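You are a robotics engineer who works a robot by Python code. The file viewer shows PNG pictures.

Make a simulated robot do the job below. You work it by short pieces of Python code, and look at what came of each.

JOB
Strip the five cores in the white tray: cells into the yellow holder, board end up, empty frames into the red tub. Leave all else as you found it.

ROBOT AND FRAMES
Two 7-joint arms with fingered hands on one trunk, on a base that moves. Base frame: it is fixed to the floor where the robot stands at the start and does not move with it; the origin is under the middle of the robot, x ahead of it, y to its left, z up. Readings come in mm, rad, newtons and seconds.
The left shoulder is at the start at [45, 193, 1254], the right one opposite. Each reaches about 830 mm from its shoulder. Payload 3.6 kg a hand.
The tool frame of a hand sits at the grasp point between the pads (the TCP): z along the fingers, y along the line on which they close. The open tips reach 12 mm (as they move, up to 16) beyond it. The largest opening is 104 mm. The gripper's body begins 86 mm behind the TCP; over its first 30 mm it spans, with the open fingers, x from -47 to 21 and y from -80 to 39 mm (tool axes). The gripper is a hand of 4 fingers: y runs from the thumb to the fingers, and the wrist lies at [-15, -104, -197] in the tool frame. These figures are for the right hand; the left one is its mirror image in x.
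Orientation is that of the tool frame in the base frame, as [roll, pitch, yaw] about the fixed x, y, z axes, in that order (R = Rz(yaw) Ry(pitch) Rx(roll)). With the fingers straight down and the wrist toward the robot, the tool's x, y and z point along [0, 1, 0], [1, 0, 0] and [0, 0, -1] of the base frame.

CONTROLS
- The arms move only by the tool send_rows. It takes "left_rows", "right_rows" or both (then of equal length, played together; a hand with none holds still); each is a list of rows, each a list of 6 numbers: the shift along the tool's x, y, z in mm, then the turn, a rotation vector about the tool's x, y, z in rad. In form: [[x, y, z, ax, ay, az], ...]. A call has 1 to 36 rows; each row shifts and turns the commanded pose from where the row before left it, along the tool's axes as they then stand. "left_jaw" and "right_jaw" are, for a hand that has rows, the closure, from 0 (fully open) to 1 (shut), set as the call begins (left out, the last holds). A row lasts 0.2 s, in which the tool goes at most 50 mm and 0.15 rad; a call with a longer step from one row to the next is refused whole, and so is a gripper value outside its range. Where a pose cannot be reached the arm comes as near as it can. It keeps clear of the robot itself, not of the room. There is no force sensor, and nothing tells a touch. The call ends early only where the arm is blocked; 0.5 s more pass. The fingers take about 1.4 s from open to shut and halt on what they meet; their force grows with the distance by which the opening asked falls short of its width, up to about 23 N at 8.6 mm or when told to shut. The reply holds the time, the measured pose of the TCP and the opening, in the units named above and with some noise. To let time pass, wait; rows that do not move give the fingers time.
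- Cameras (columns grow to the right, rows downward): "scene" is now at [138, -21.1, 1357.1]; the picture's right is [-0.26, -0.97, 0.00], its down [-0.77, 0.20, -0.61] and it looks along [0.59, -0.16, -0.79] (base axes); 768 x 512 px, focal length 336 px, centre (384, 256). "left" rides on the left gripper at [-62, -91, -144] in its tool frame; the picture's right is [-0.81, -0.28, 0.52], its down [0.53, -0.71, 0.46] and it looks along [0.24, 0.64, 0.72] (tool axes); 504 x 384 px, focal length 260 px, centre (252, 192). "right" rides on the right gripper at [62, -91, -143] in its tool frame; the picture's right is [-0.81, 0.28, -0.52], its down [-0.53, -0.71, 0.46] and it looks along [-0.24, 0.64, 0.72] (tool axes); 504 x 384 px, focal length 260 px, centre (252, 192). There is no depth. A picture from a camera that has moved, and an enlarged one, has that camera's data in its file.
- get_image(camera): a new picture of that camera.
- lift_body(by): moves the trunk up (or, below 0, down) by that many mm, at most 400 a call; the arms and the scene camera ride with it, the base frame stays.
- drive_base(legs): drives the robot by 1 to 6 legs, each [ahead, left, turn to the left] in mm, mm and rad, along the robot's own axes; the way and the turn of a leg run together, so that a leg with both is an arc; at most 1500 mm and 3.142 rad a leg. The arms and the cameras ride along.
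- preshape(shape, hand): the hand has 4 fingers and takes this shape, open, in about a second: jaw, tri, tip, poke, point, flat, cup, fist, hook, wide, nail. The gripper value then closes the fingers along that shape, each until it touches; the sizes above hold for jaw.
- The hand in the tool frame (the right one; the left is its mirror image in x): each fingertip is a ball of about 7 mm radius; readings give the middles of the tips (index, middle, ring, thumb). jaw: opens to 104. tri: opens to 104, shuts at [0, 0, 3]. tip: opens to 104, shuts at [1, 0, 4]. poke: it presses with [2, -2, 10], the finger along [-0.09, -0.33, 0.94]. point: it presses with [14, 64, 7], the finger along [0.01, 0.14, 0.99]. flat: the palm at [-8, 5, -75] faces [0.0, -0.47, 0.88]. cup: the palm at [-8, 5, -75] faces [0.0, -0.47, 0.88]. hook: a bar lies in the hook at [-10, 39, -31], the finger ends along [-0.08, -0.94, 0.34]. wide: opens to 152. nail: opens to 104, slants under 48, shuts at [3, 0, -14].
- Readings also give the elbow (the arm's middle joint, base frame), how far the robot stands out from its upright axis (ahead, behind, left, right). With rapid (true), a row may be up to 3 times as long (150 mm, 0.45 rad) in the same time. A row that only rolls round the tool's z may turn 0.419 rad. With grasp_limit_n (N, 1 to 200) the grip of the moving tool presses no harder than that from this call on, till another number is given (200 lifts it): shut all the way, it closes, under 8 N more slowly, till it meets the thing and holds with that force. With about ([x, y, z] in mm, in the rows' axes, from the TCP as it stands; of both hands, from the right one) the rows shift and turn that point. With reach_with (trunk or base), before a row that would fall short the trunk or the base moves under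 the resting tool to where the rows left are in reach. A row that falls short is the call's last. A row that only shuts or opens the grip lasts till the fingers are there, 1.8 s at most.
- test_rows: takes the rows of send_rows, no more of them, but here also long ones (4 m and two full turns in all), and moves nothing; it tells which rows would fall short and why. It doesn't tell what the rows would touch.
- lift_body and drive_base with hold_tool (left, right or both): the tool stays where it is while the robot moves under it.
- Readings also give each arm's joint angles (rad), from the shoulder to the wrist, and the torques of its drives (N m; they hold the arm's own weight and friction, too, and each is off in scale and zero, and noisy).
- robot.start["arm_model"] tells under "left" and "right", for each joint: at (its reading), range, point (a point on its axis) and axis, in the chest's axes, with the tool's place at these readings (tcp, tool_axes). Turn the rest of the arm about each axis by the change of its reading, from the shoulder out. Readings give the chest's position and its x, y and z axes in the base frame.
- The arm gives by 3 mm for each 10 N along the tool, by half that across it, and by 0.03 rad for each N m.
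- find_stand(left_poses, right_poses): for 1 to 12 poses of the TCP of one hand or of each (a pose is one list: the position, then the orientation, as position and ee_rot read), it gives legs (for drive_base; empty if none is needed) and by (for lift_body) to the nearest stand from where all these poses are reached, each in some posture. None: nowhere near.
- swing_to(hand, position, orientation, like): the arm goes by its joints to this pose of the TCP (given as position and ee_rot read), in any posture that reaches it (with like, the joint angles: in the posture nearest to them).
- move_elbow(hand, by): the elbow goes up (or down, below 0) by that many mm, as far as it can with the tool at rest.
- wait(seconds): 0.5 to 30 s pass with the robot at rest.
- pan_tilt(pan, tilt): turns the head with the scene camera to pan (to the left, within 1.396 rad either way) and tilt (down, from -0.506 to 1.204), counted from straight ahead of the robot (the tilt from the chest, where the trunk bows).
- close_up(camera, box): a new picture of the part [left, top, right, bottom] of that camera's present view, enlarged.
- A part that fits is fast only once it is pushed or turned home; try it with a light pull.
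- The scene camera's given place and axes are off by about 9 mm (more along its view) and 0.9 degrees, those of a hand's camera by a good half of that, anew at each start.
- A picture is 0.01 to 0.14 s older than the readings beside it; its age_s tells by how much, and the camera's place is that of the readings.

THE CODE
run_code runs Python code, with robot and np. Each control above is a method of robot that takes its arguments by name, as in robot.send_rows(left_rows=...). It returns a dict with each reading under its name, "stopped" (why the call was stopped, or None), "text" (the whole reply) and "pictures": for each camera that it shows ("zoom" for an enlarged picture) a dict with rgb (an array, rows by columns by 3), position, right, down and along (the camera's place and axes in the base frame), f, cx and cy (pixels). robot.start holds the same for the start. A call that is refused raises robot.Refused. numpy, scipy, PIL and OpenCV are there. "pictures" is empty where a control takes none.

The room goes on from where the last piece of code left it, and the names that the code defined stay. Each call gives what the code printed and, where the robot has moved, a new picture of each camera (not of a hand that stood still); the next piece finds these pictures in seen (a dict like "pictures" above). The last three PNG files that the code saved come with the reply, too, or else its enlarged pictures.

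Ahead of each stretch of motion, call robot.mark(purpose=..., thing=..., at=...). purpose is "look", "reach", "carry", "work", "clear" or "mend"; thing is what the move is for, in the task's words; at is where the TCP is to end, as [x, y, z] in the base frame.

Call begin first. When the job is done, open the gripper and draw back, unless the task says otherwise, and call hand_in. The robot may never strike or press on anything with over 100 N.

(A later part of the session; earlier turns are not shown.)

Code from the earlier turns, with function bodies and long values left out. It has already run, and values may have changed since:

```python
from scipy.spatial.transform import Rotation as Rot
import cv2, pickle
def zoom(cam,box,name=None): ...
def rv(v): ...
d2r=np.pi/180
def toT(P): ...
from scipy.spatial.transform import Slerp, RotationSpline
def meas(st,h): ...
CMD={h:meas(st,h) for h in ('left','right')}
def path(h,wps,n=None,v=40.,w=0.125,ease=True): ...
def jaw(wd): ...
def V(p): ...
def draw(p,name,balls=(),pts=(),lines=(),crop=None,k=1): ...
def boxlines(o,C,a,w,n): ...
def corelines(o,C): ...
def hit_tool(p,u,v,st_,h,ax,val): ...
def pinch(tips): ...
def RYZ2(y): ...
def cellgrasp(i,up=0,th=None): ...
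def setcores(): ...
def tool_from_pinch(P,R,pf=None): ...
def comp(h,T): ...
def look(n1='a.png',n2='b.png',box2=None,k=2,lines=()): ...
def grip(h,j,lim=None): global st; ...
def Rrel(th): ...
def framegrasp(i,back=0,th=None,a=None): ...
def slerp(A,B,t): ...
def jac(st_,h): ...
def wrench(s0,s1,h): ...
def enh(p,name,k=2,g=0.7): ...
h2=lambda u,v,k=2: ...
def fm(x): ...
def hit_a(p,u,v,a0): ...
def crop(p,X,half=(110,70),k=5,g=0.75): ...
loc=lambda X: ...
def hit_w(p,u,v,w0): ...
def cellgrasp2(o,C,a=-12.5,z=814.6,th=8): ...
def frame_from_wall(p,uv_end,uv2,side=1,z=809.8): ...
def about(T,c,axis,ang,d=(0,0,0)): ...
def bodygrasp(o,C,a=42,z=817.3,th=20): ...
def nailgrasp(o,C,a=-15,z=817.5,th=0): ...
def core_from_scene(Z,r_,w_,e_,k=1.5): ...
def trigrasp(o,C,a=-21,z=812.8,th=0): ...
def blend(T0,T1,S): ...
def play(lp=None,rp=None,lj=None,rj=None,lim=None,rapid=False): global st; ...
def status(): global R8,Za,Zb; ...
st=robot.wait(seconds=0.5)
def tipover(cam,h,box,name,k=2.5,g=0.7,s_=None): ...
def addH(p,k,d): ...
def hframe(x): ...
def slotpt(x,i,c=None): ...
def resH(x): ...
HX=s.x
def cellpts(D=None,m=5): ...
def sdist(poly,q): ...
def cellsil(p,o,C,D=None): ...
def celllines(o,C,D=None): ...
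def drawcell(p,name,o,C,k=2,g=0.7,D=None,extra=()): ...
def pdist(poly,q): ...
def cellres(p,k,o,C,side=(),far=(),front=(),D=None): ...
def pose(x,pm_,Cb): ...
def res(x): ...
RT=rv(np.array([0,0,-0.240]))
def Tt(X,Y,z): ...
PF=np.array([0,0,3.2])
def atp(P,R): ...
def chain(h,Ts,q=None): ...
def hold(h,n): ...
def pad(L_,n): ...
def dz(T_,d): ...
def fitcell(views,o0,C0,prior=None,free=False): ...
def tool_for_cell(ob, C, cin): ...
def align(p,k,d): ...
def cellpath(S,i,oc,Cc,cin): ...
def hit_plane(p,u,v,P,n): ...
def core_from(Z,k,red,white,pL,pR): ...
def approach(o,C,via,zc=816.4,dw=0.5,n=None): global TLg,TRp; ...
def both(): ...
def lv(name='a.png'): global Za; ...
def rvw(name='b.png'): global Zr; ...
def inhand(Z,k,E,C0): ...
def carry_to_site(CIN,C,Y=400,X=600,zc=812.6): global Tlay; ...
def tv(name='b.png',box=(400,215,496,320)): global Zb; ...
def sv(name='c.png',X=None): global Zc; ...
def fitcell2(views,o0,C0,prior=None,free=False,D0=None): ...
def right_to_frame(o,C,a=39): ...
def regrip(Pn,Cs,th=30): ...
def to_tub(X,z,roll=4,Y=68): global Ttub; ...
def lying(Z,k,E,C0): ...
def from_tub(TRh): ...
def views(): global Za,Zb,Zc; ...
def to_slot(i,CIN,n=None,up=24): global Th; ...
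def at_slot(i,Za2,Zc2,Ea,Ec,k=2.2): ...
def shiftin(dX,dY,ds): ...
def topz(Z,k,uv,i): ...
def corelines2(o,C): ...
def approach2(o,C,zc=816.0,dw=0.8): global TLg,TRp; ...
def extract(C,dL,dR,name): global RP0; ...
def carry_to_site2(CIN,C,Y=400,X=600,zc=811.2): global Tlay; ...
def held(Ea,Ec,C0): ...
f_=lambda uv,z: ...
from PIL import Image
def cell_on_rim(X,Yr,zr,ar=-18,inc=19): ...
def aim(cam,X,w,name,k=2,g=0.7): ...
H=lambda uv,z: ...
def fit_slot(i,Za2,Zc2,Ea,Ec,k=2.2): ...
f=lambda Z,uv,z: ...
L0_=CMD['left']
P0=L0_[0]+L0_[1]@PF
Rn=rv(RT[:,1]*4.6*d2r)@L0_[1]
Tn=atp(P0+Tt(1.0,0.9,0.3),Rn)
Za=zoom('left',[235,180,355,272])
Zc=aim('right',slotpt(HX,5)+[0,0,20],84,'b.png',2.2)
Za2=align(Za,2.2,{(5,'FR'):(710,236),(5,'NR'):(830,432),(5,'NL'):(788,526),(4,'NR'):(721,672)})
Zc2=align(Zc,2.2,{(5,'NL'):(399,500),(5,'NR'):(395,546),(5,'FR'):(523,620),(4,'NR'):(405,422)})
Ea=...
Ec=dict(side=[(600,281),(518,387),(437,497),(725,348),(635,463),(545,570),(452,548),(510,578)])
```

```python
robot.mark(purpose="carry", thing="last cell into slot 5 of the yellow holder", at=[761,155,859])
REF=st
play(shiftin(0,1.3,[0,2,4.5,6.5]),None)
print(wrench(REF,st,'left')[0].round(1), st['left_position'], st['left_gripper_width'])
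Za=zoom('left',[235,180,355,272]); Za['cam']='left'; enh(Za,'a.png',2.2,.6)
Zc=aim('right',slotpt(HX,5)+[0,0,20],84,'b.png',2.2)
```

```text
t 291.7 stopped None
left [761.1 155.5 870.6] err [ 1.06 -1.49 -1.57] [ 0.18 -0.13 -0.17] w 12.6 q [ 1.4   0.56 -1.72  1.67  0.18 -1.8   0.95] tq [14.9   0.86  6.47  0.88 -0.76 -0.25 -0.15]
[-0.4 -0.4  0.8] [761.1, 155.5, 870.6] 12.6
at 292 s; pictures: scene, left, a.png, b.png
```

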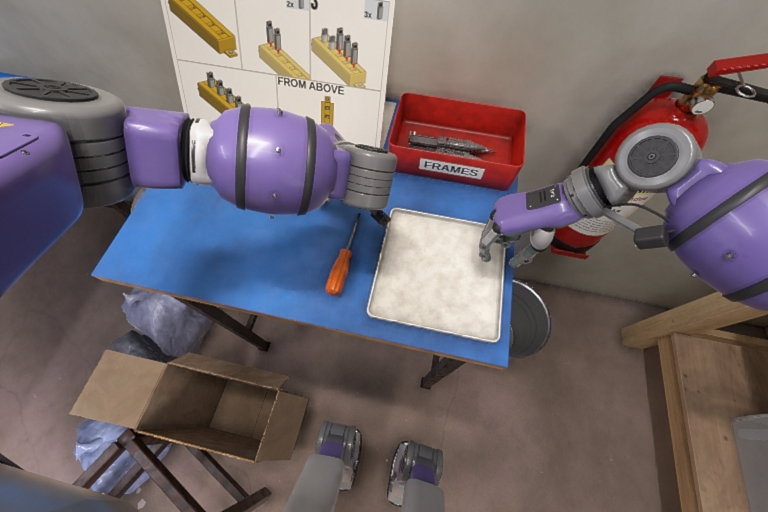

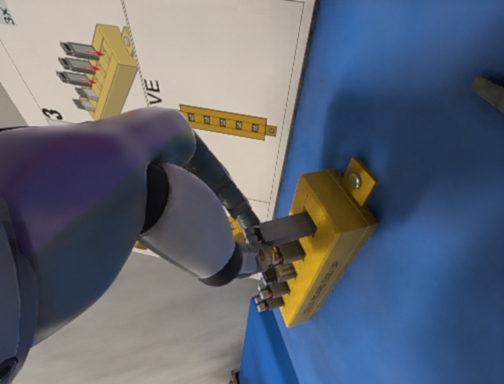

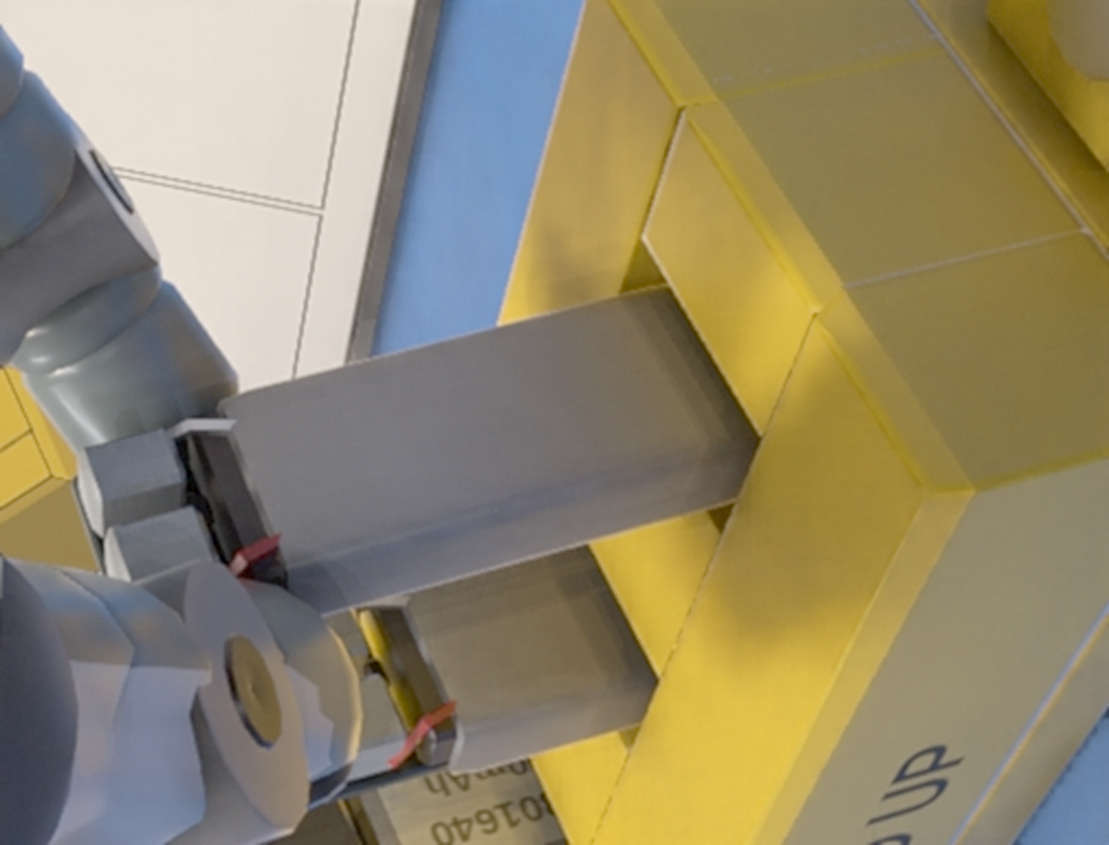

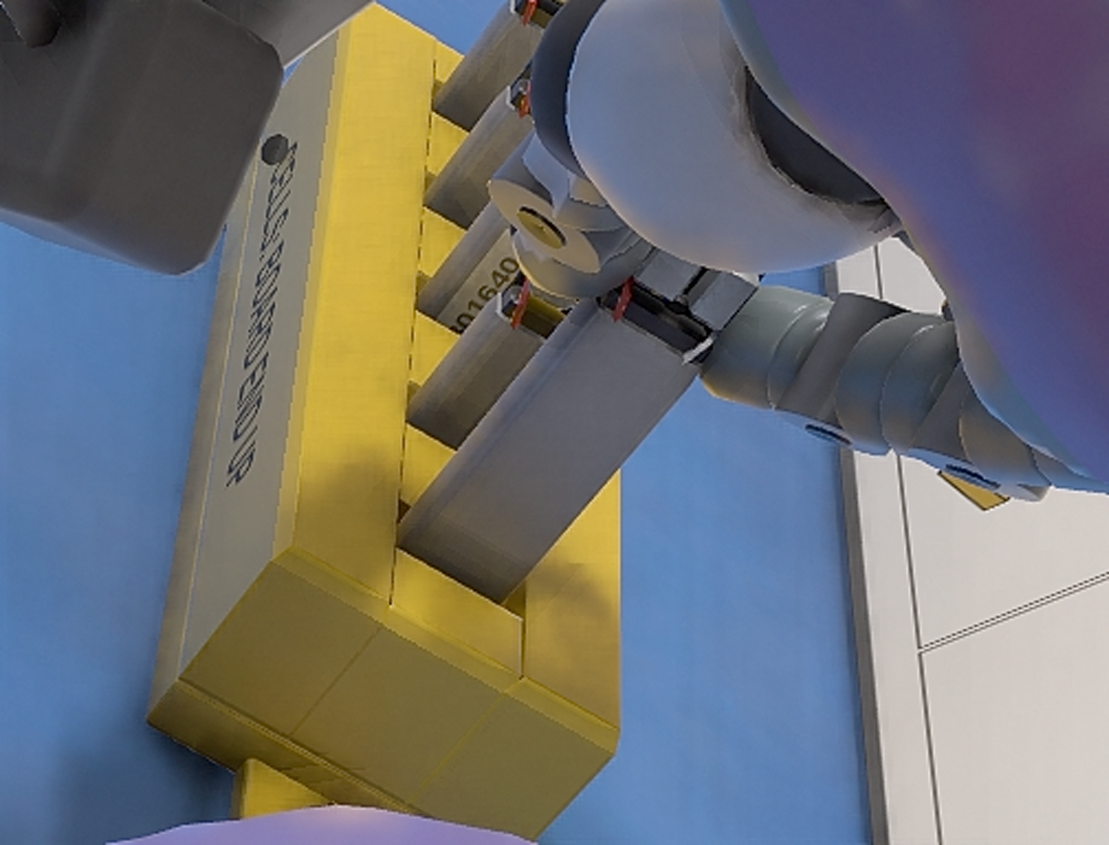

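```python
play(shiftin(0.3,0,[4,9,12]),None)
print(wrench(REF,st,'left')[0].round(1), st['left_position'], st['left_gripper_width'])
Za=zoom('left',[220,180,360,287]); Za['cam']='left'; enh(Za,'a.png',2.2,.6)
Zc=aim('right',slotpt(HX,5)+[0,0,20],84,'b.png',2.2)
```

```text
t 292.6 stopped None
left [761.  154.9 859.7] err [ 0.67 -2.02 -0.47] [ 0.18 -0.13 -0.17] w 12.6 q [ 1.38  0.54 -1.72  1.64  0.17 -1.78  0.96] tq [15.13  1.16  6.35  1.43 -0.73 -0.33 -0.16]
[ 0.5 -0.2  0. ] [761.0, 154.9, 859.7] 12.6
at 293 s; pictures: scene, left, a.png, b.png
```

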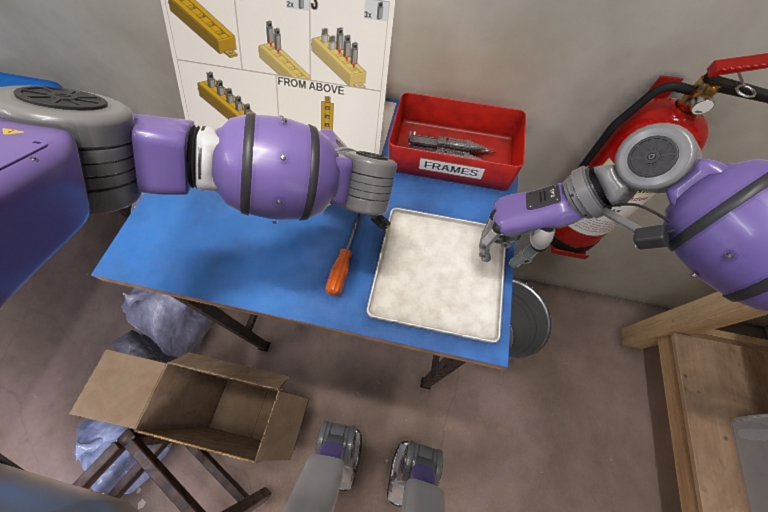

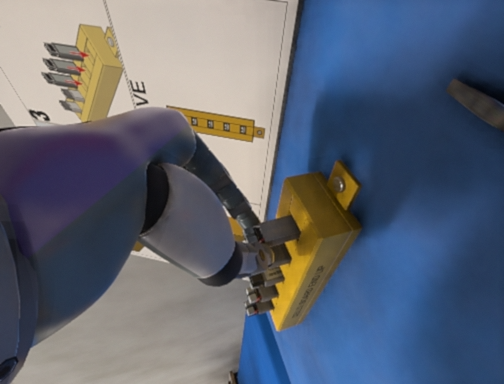

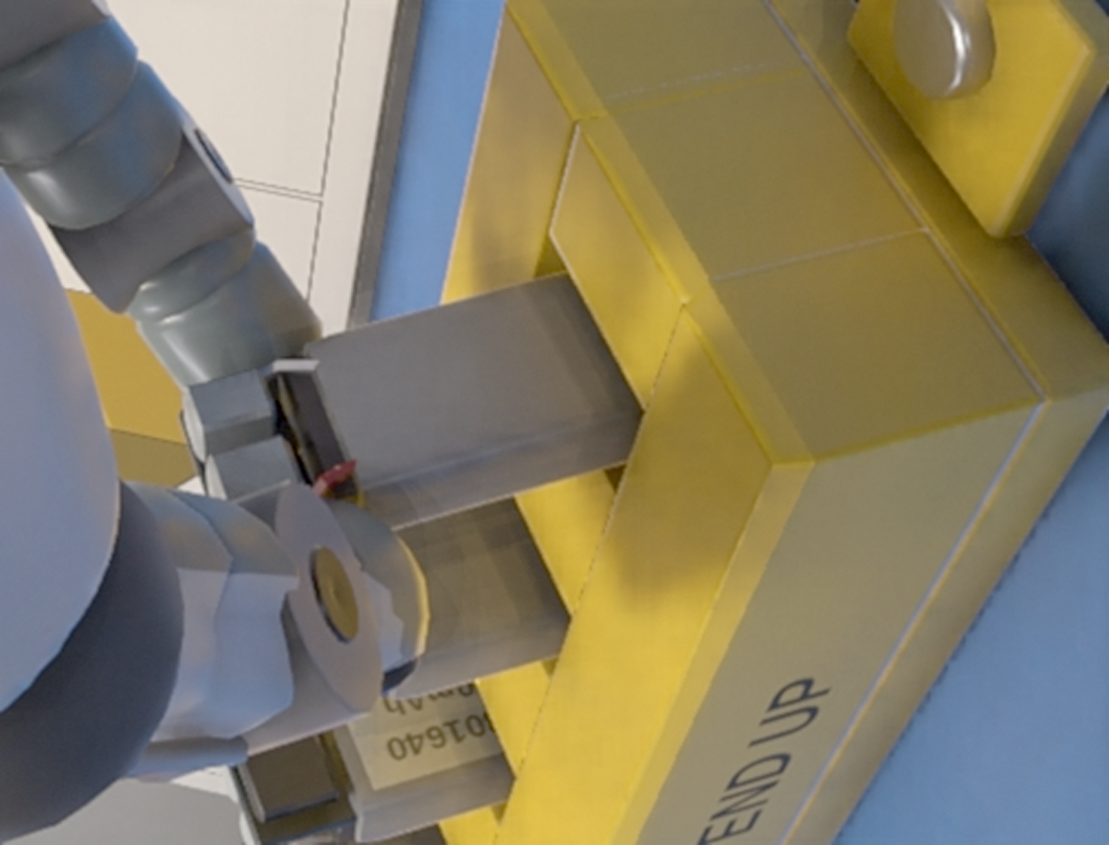

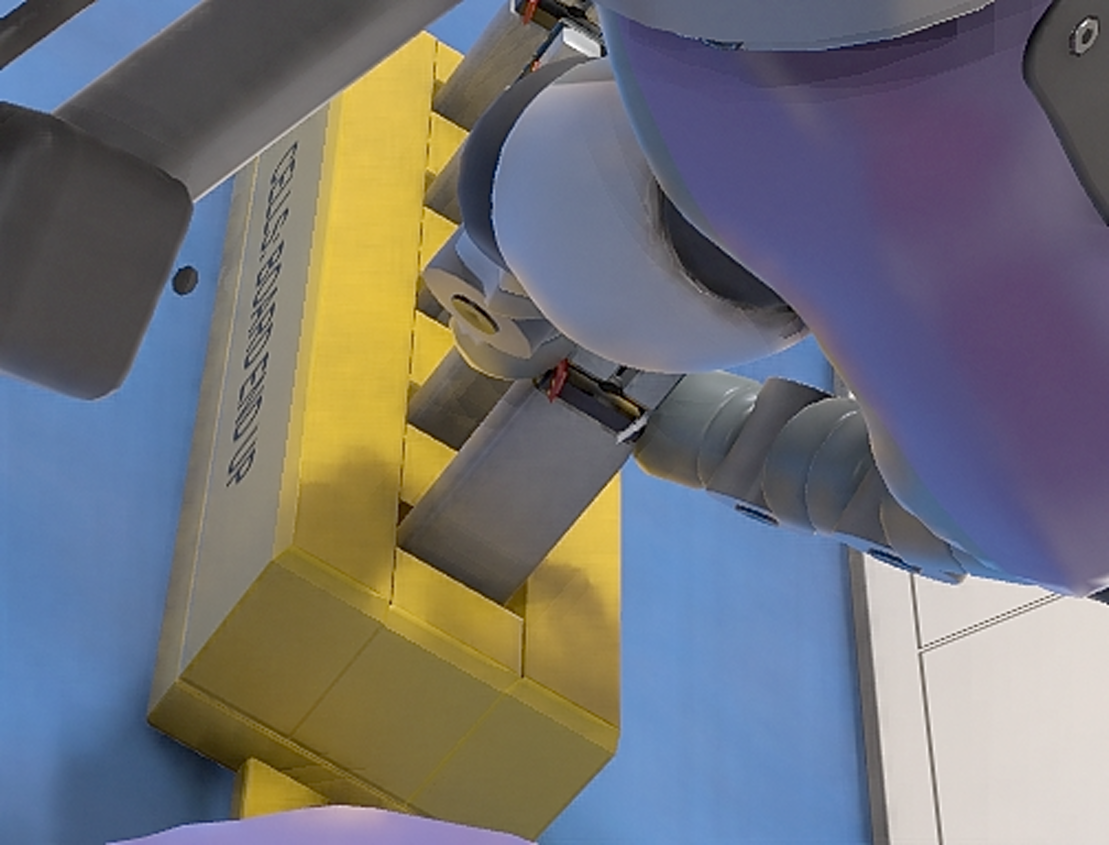

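```python
robot.mark(purpose="clear", thing="last cell in the yellow holder", at=[755,140,882])
play(hold('left',2),None,lj=jaw(24))
Za=zoom('left',[220,180,360,287]); Za['cam']='left'; enh(Za,'a.png',2.2,.6)
Zc=aim('right',slotpt(HX,5)+[0,0,20],84,'b.png',2.2)
```

```text
t 294.3 stopped None
left [761.  155.  859.9] err [ 0.67 -1.92 -0.27] [ 0.18 -0.13 -0.17] w 22.7 q [ 1.38  0.54 -1.72  1.64  0.17 -1.78  0.96] tq [14.61  1.12  6.98  1.52 -0.72 -0.3  -0.13]
at 294 s; pictures: scene, left, a.png, b.png
```

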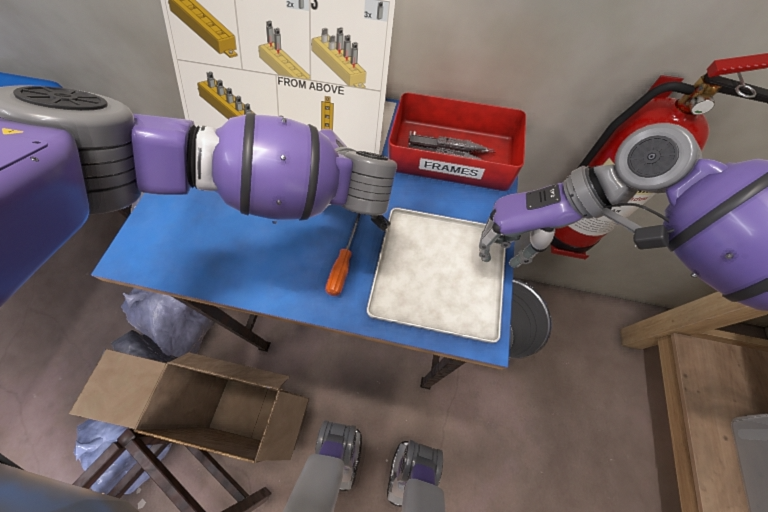

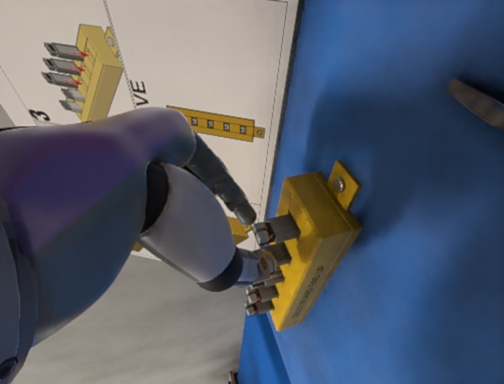

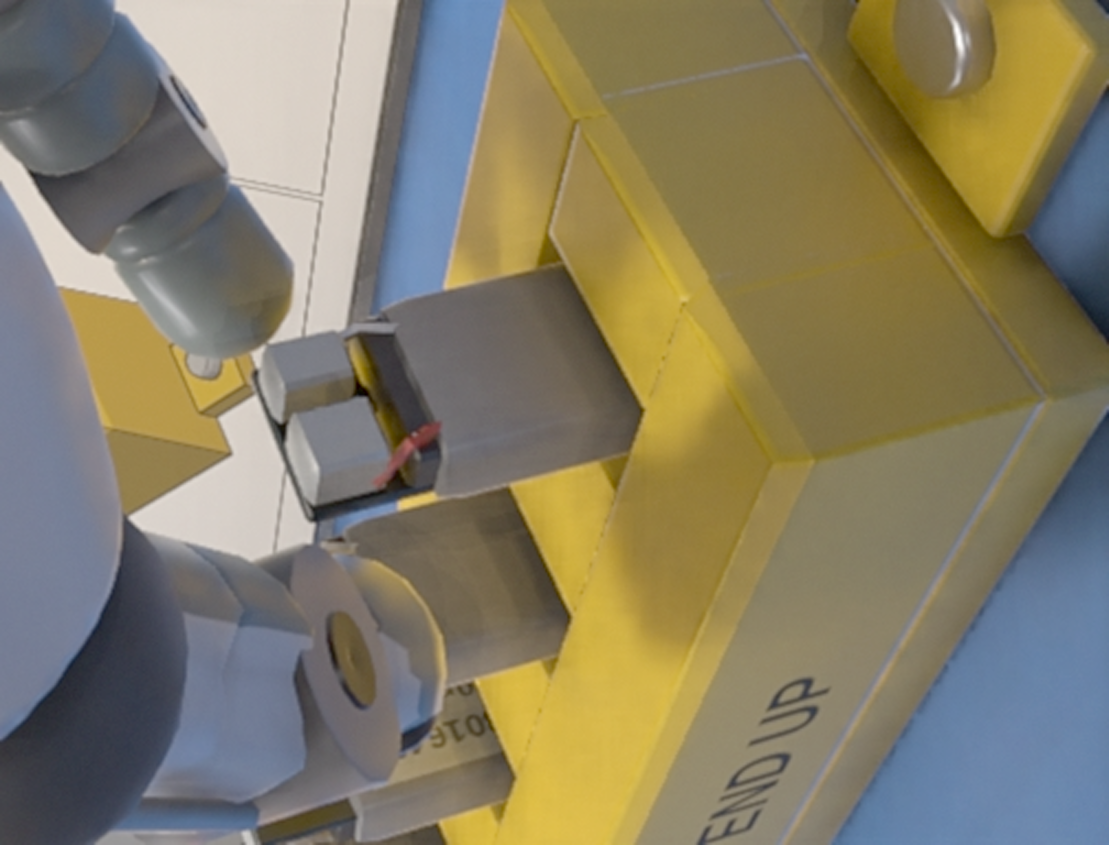

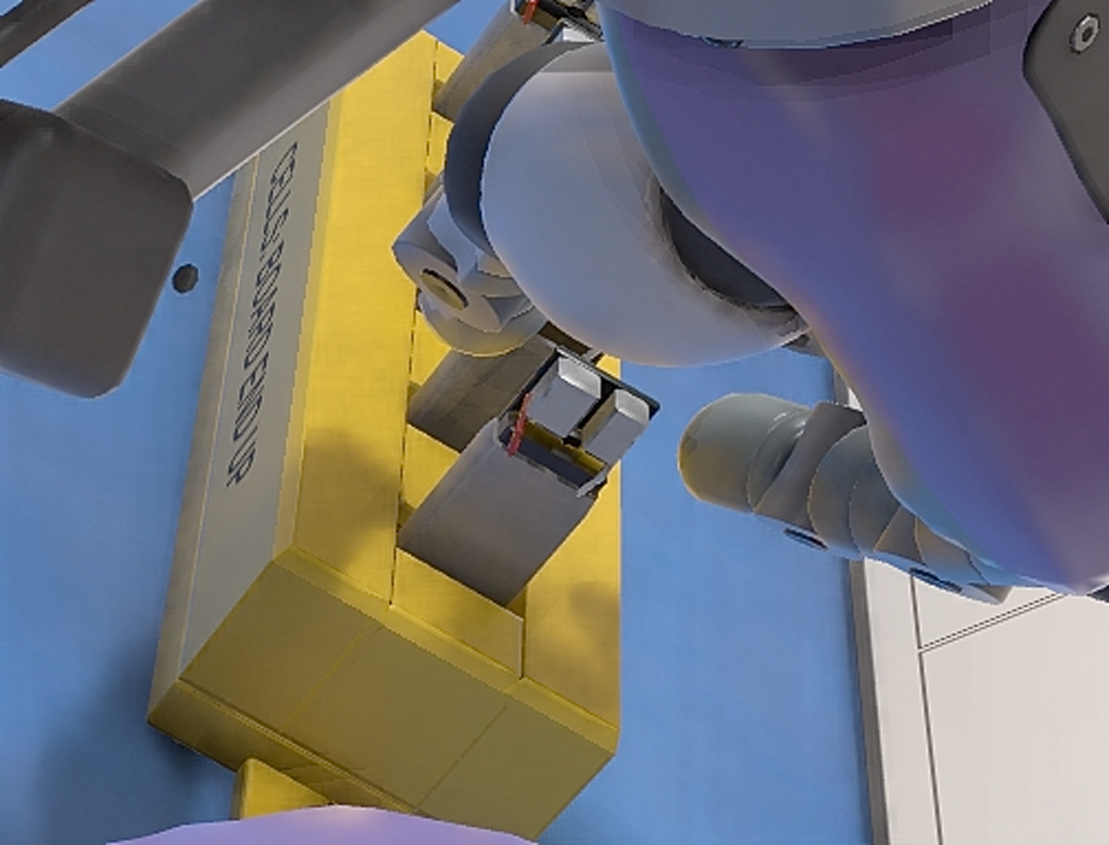

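```python
pl,Rl=CMD['left']; pr,Rr_=CMD['right']
Rn=RT@np.array([[0,1,0],[1,0,0],[0,0,-1.]])
def sl(Ra,Rb,t): return Slerp([0,1],Rot.from_matrix([Ra,Rb]))(t).as_matrix()
Lw=[(pl+Tt(-2,-16,22),Rl),(pl+Tt(-25,-22,62),sl(Rl,Rn,.1)),(Tt(550,400,960),sl(Rl,Rn,.85))]
lp,lr=path('left',Lw,v=25.,w=.1)
rp,rr=path('right',[(pr+Tt(-10,0,35),Rr_),(Tt(530,-60,950),Rr_)],n=len(lp))
print(len(lp)); print(np.array([toT(p) for p,_ in lp]).round())
print(robot.test_rows(left_rows=lr,right_rows=rr)['text'])
```

```text
12
[[701. 325. 870.]
 [697. 317. 887.]
 [685. 314. 911.]
 [672. 311. 925.]
 [659. 312. 933.]
 [644. 317. 941.]
 [628. 326. 947.]
 [611. 339. 953.]
 [592. 356. 957.]
 [573. 376. 959.]
 [557. 392. 960.]
 [550. 401. 960.]]
every row is in reach
left fingertips at the last pose, as now bent (base frame): [[649.0, 252.0, 955.0], [627.0, 258.0, 1008.0], [628.0, 274.0, 1018.0], [611.0, 261.0, 956.0]]
right fingertips at the last pose, as now bent (base frame): [[506.0, -164.0, 946.0], [518.0, -193.0, 995.0], [534.0, -200.0, 1001.0], [497.0, -206.0, 948.0]]
at 294 s; pictures: scene
```

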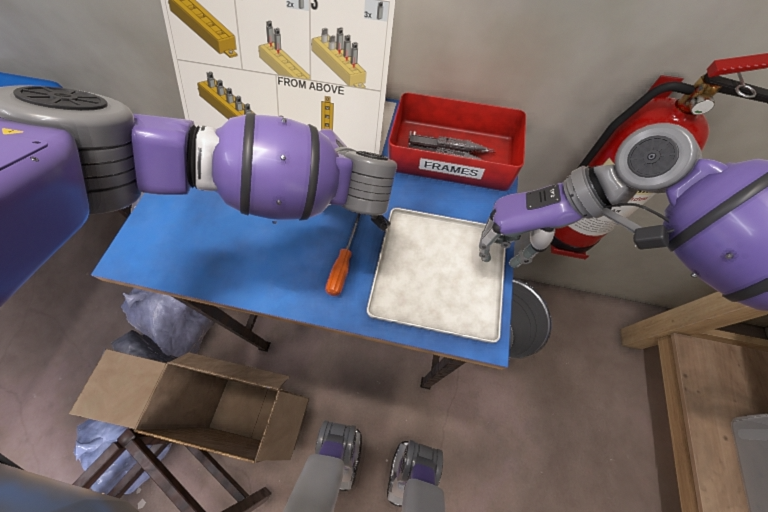

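```python
robot.mark(purpose="clear", thing="hands away from the yellow holder and the tray", at=[round(float(v)) for v in lp[-1][0]])
play(lp,rp)
Z1=aim('scene',slotpt(HX,3)+[0,0,5],128,'a.png',2)
Z2=aim('left',slotpt(HX,3)+[0,0,10],170,'b.png',2.2)
Z3=zoom('scene',[385,88,535,188]); Z3['cam']='scene'; enh(Z3,'c.png',2,.6)
```

```text
t 297.2 stopped None
left [628.7 255.3 958.4] err [-0.62 -2.5  -1.6 ] [ 0.03 -0.24 -0.34] w 22.8 q [ 1.28  1.59 -1.4   2.51  0.52 -1.11  1.18] tq [ 6.03  8.27  6.69  0.93 -0.46  0.21 -0.21]
right [ 502.  -184.7  950.7] err [ 1.45 -0.44  0.7 ] [-0.26  0.03  0.24] w 26.4 q [ 1.11  1.09 -0.99  2.05  1.76 -1.23 -0.76] tq [7.85 6.54 7.9  2.6  0.53 0.46 0.05]
at 297 s; pictures: scene, right, left, a.png, b.png, c.png
```

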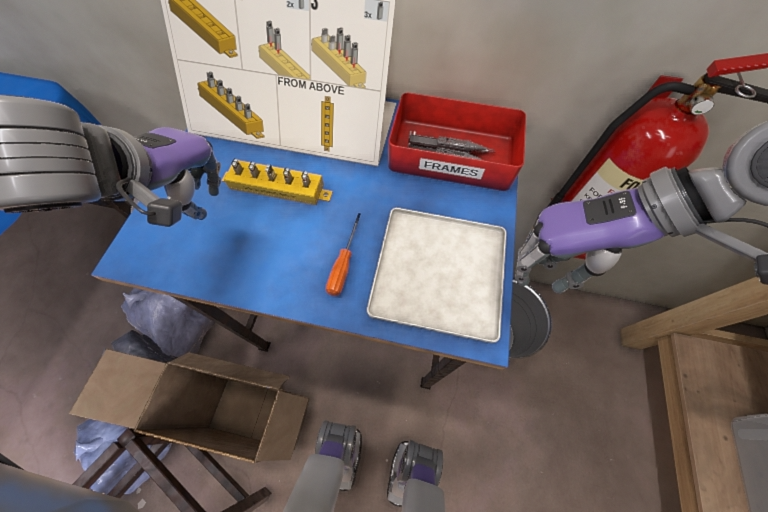

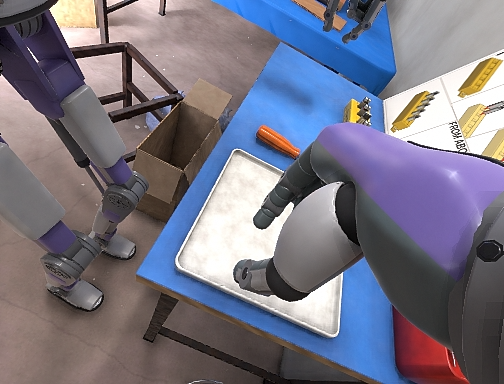

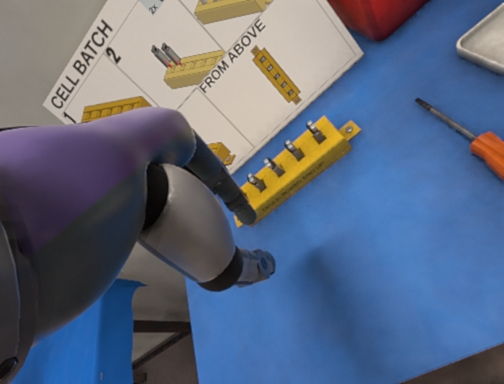

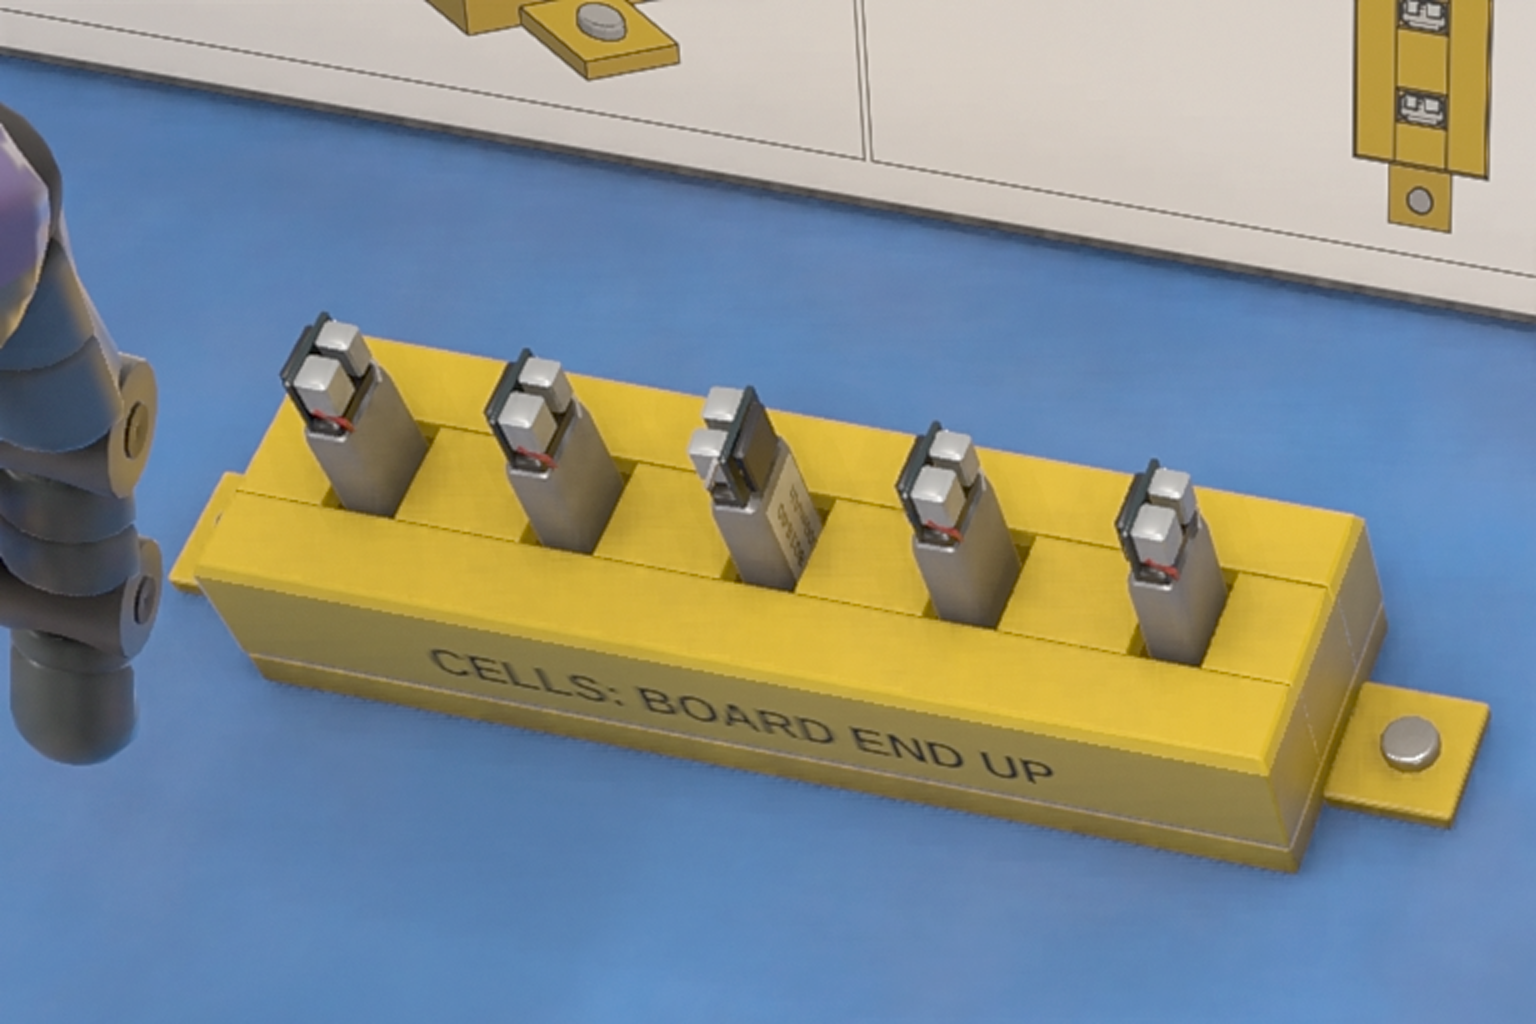

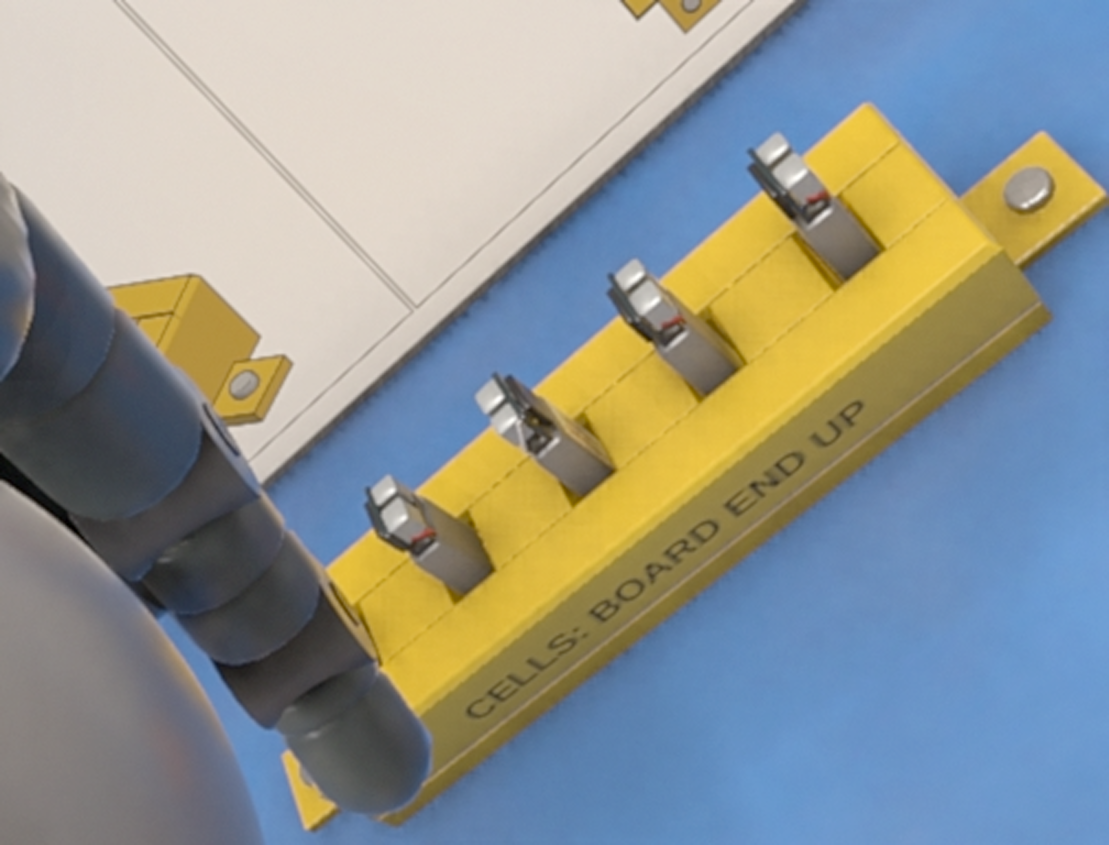

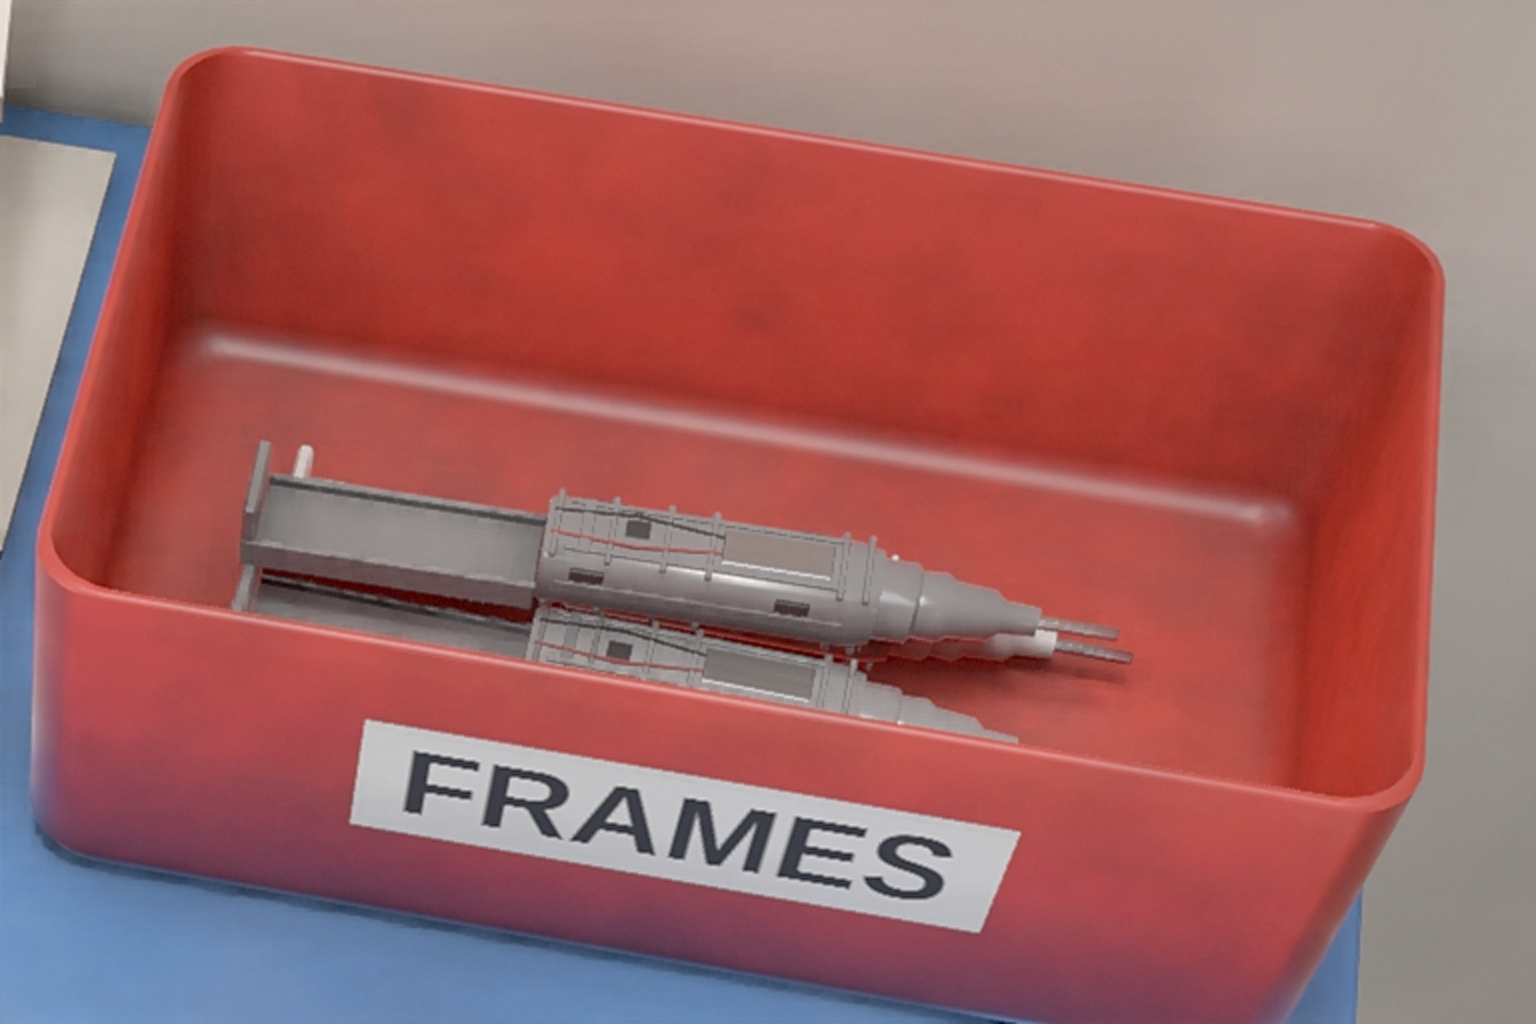

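```python
Z=zoom('scene',[150,0,410,173]); Z['cam']='scene'; enh(Z,'a.png',2,.9)
Image.fromarray(cv2.resize(robot.start['pictures']['scene']['rgb'],None,fx=1.5,fy=1.5,interpolation=cv2.INTER_CUBIC)).save('b.png')
Z=zoom('left',[30,0,380,267]); Z['cam']='left'; enh(Z,'c.png',2,.8)
```

```text
at 297 s; pictures: a.png, b.png, c.png
```

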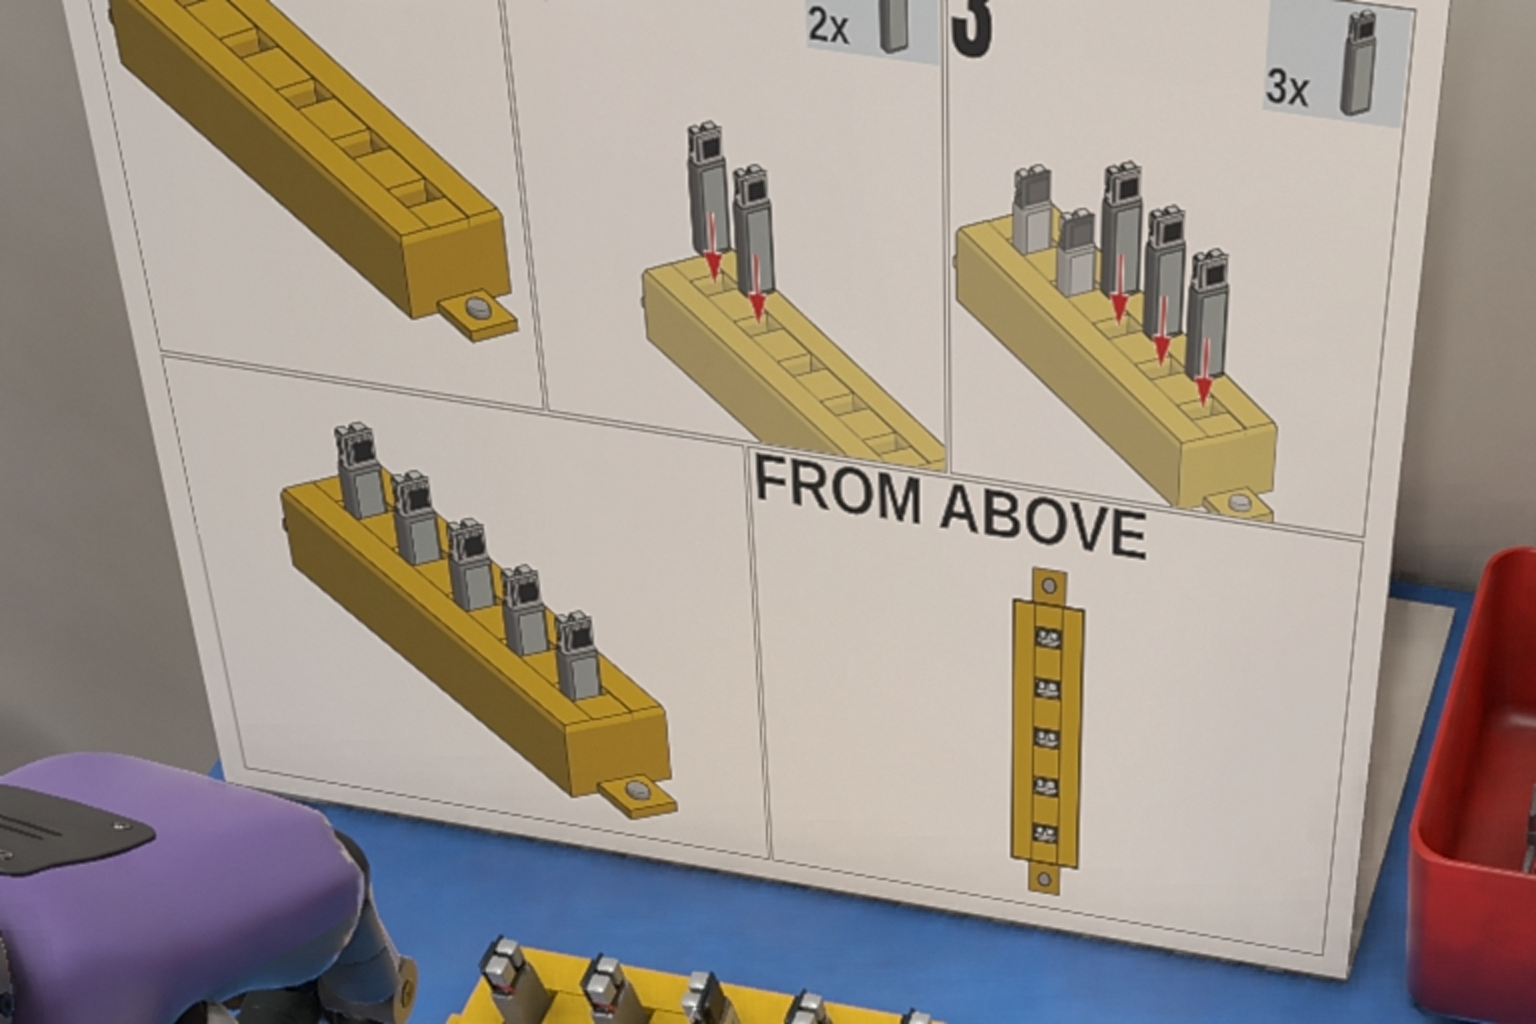

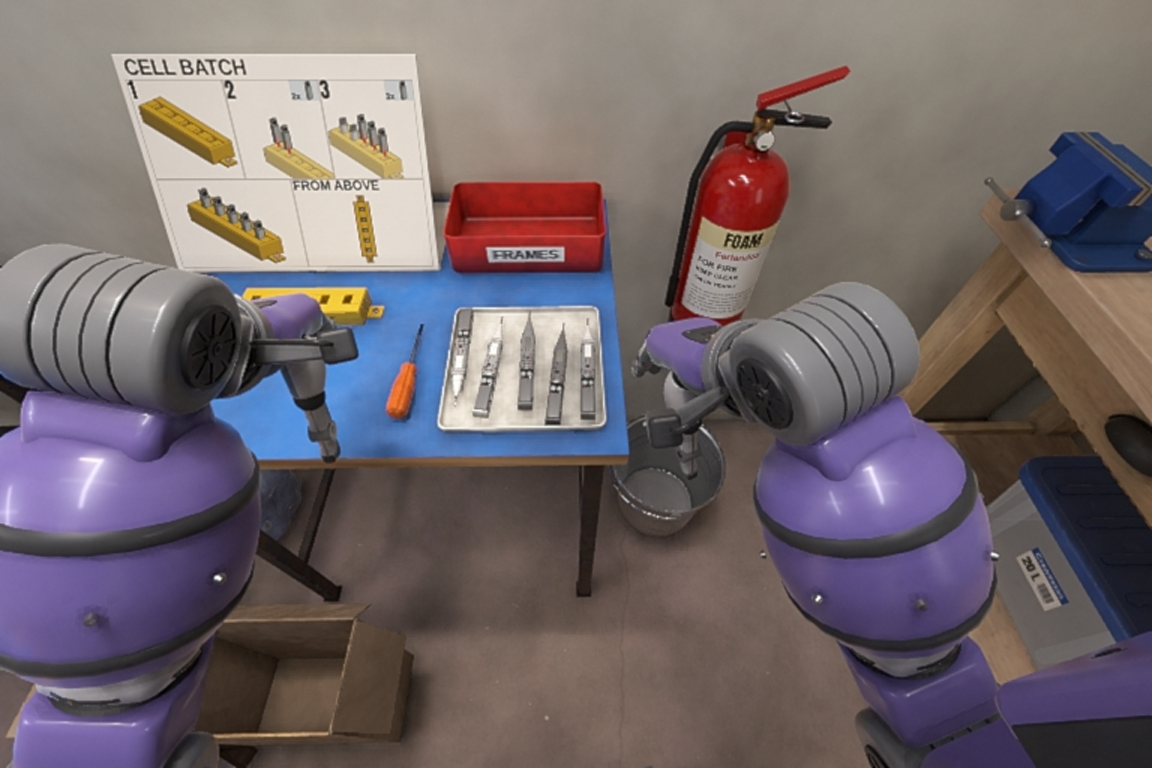

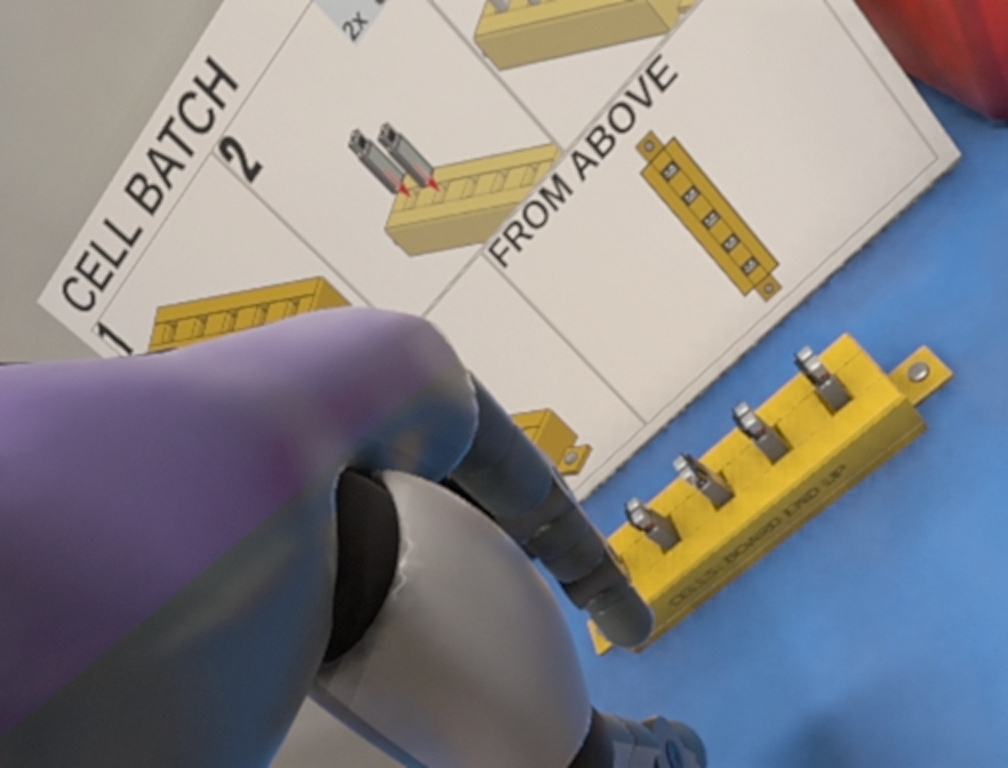

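Request:
hand_in()

```text
Handed in.
```

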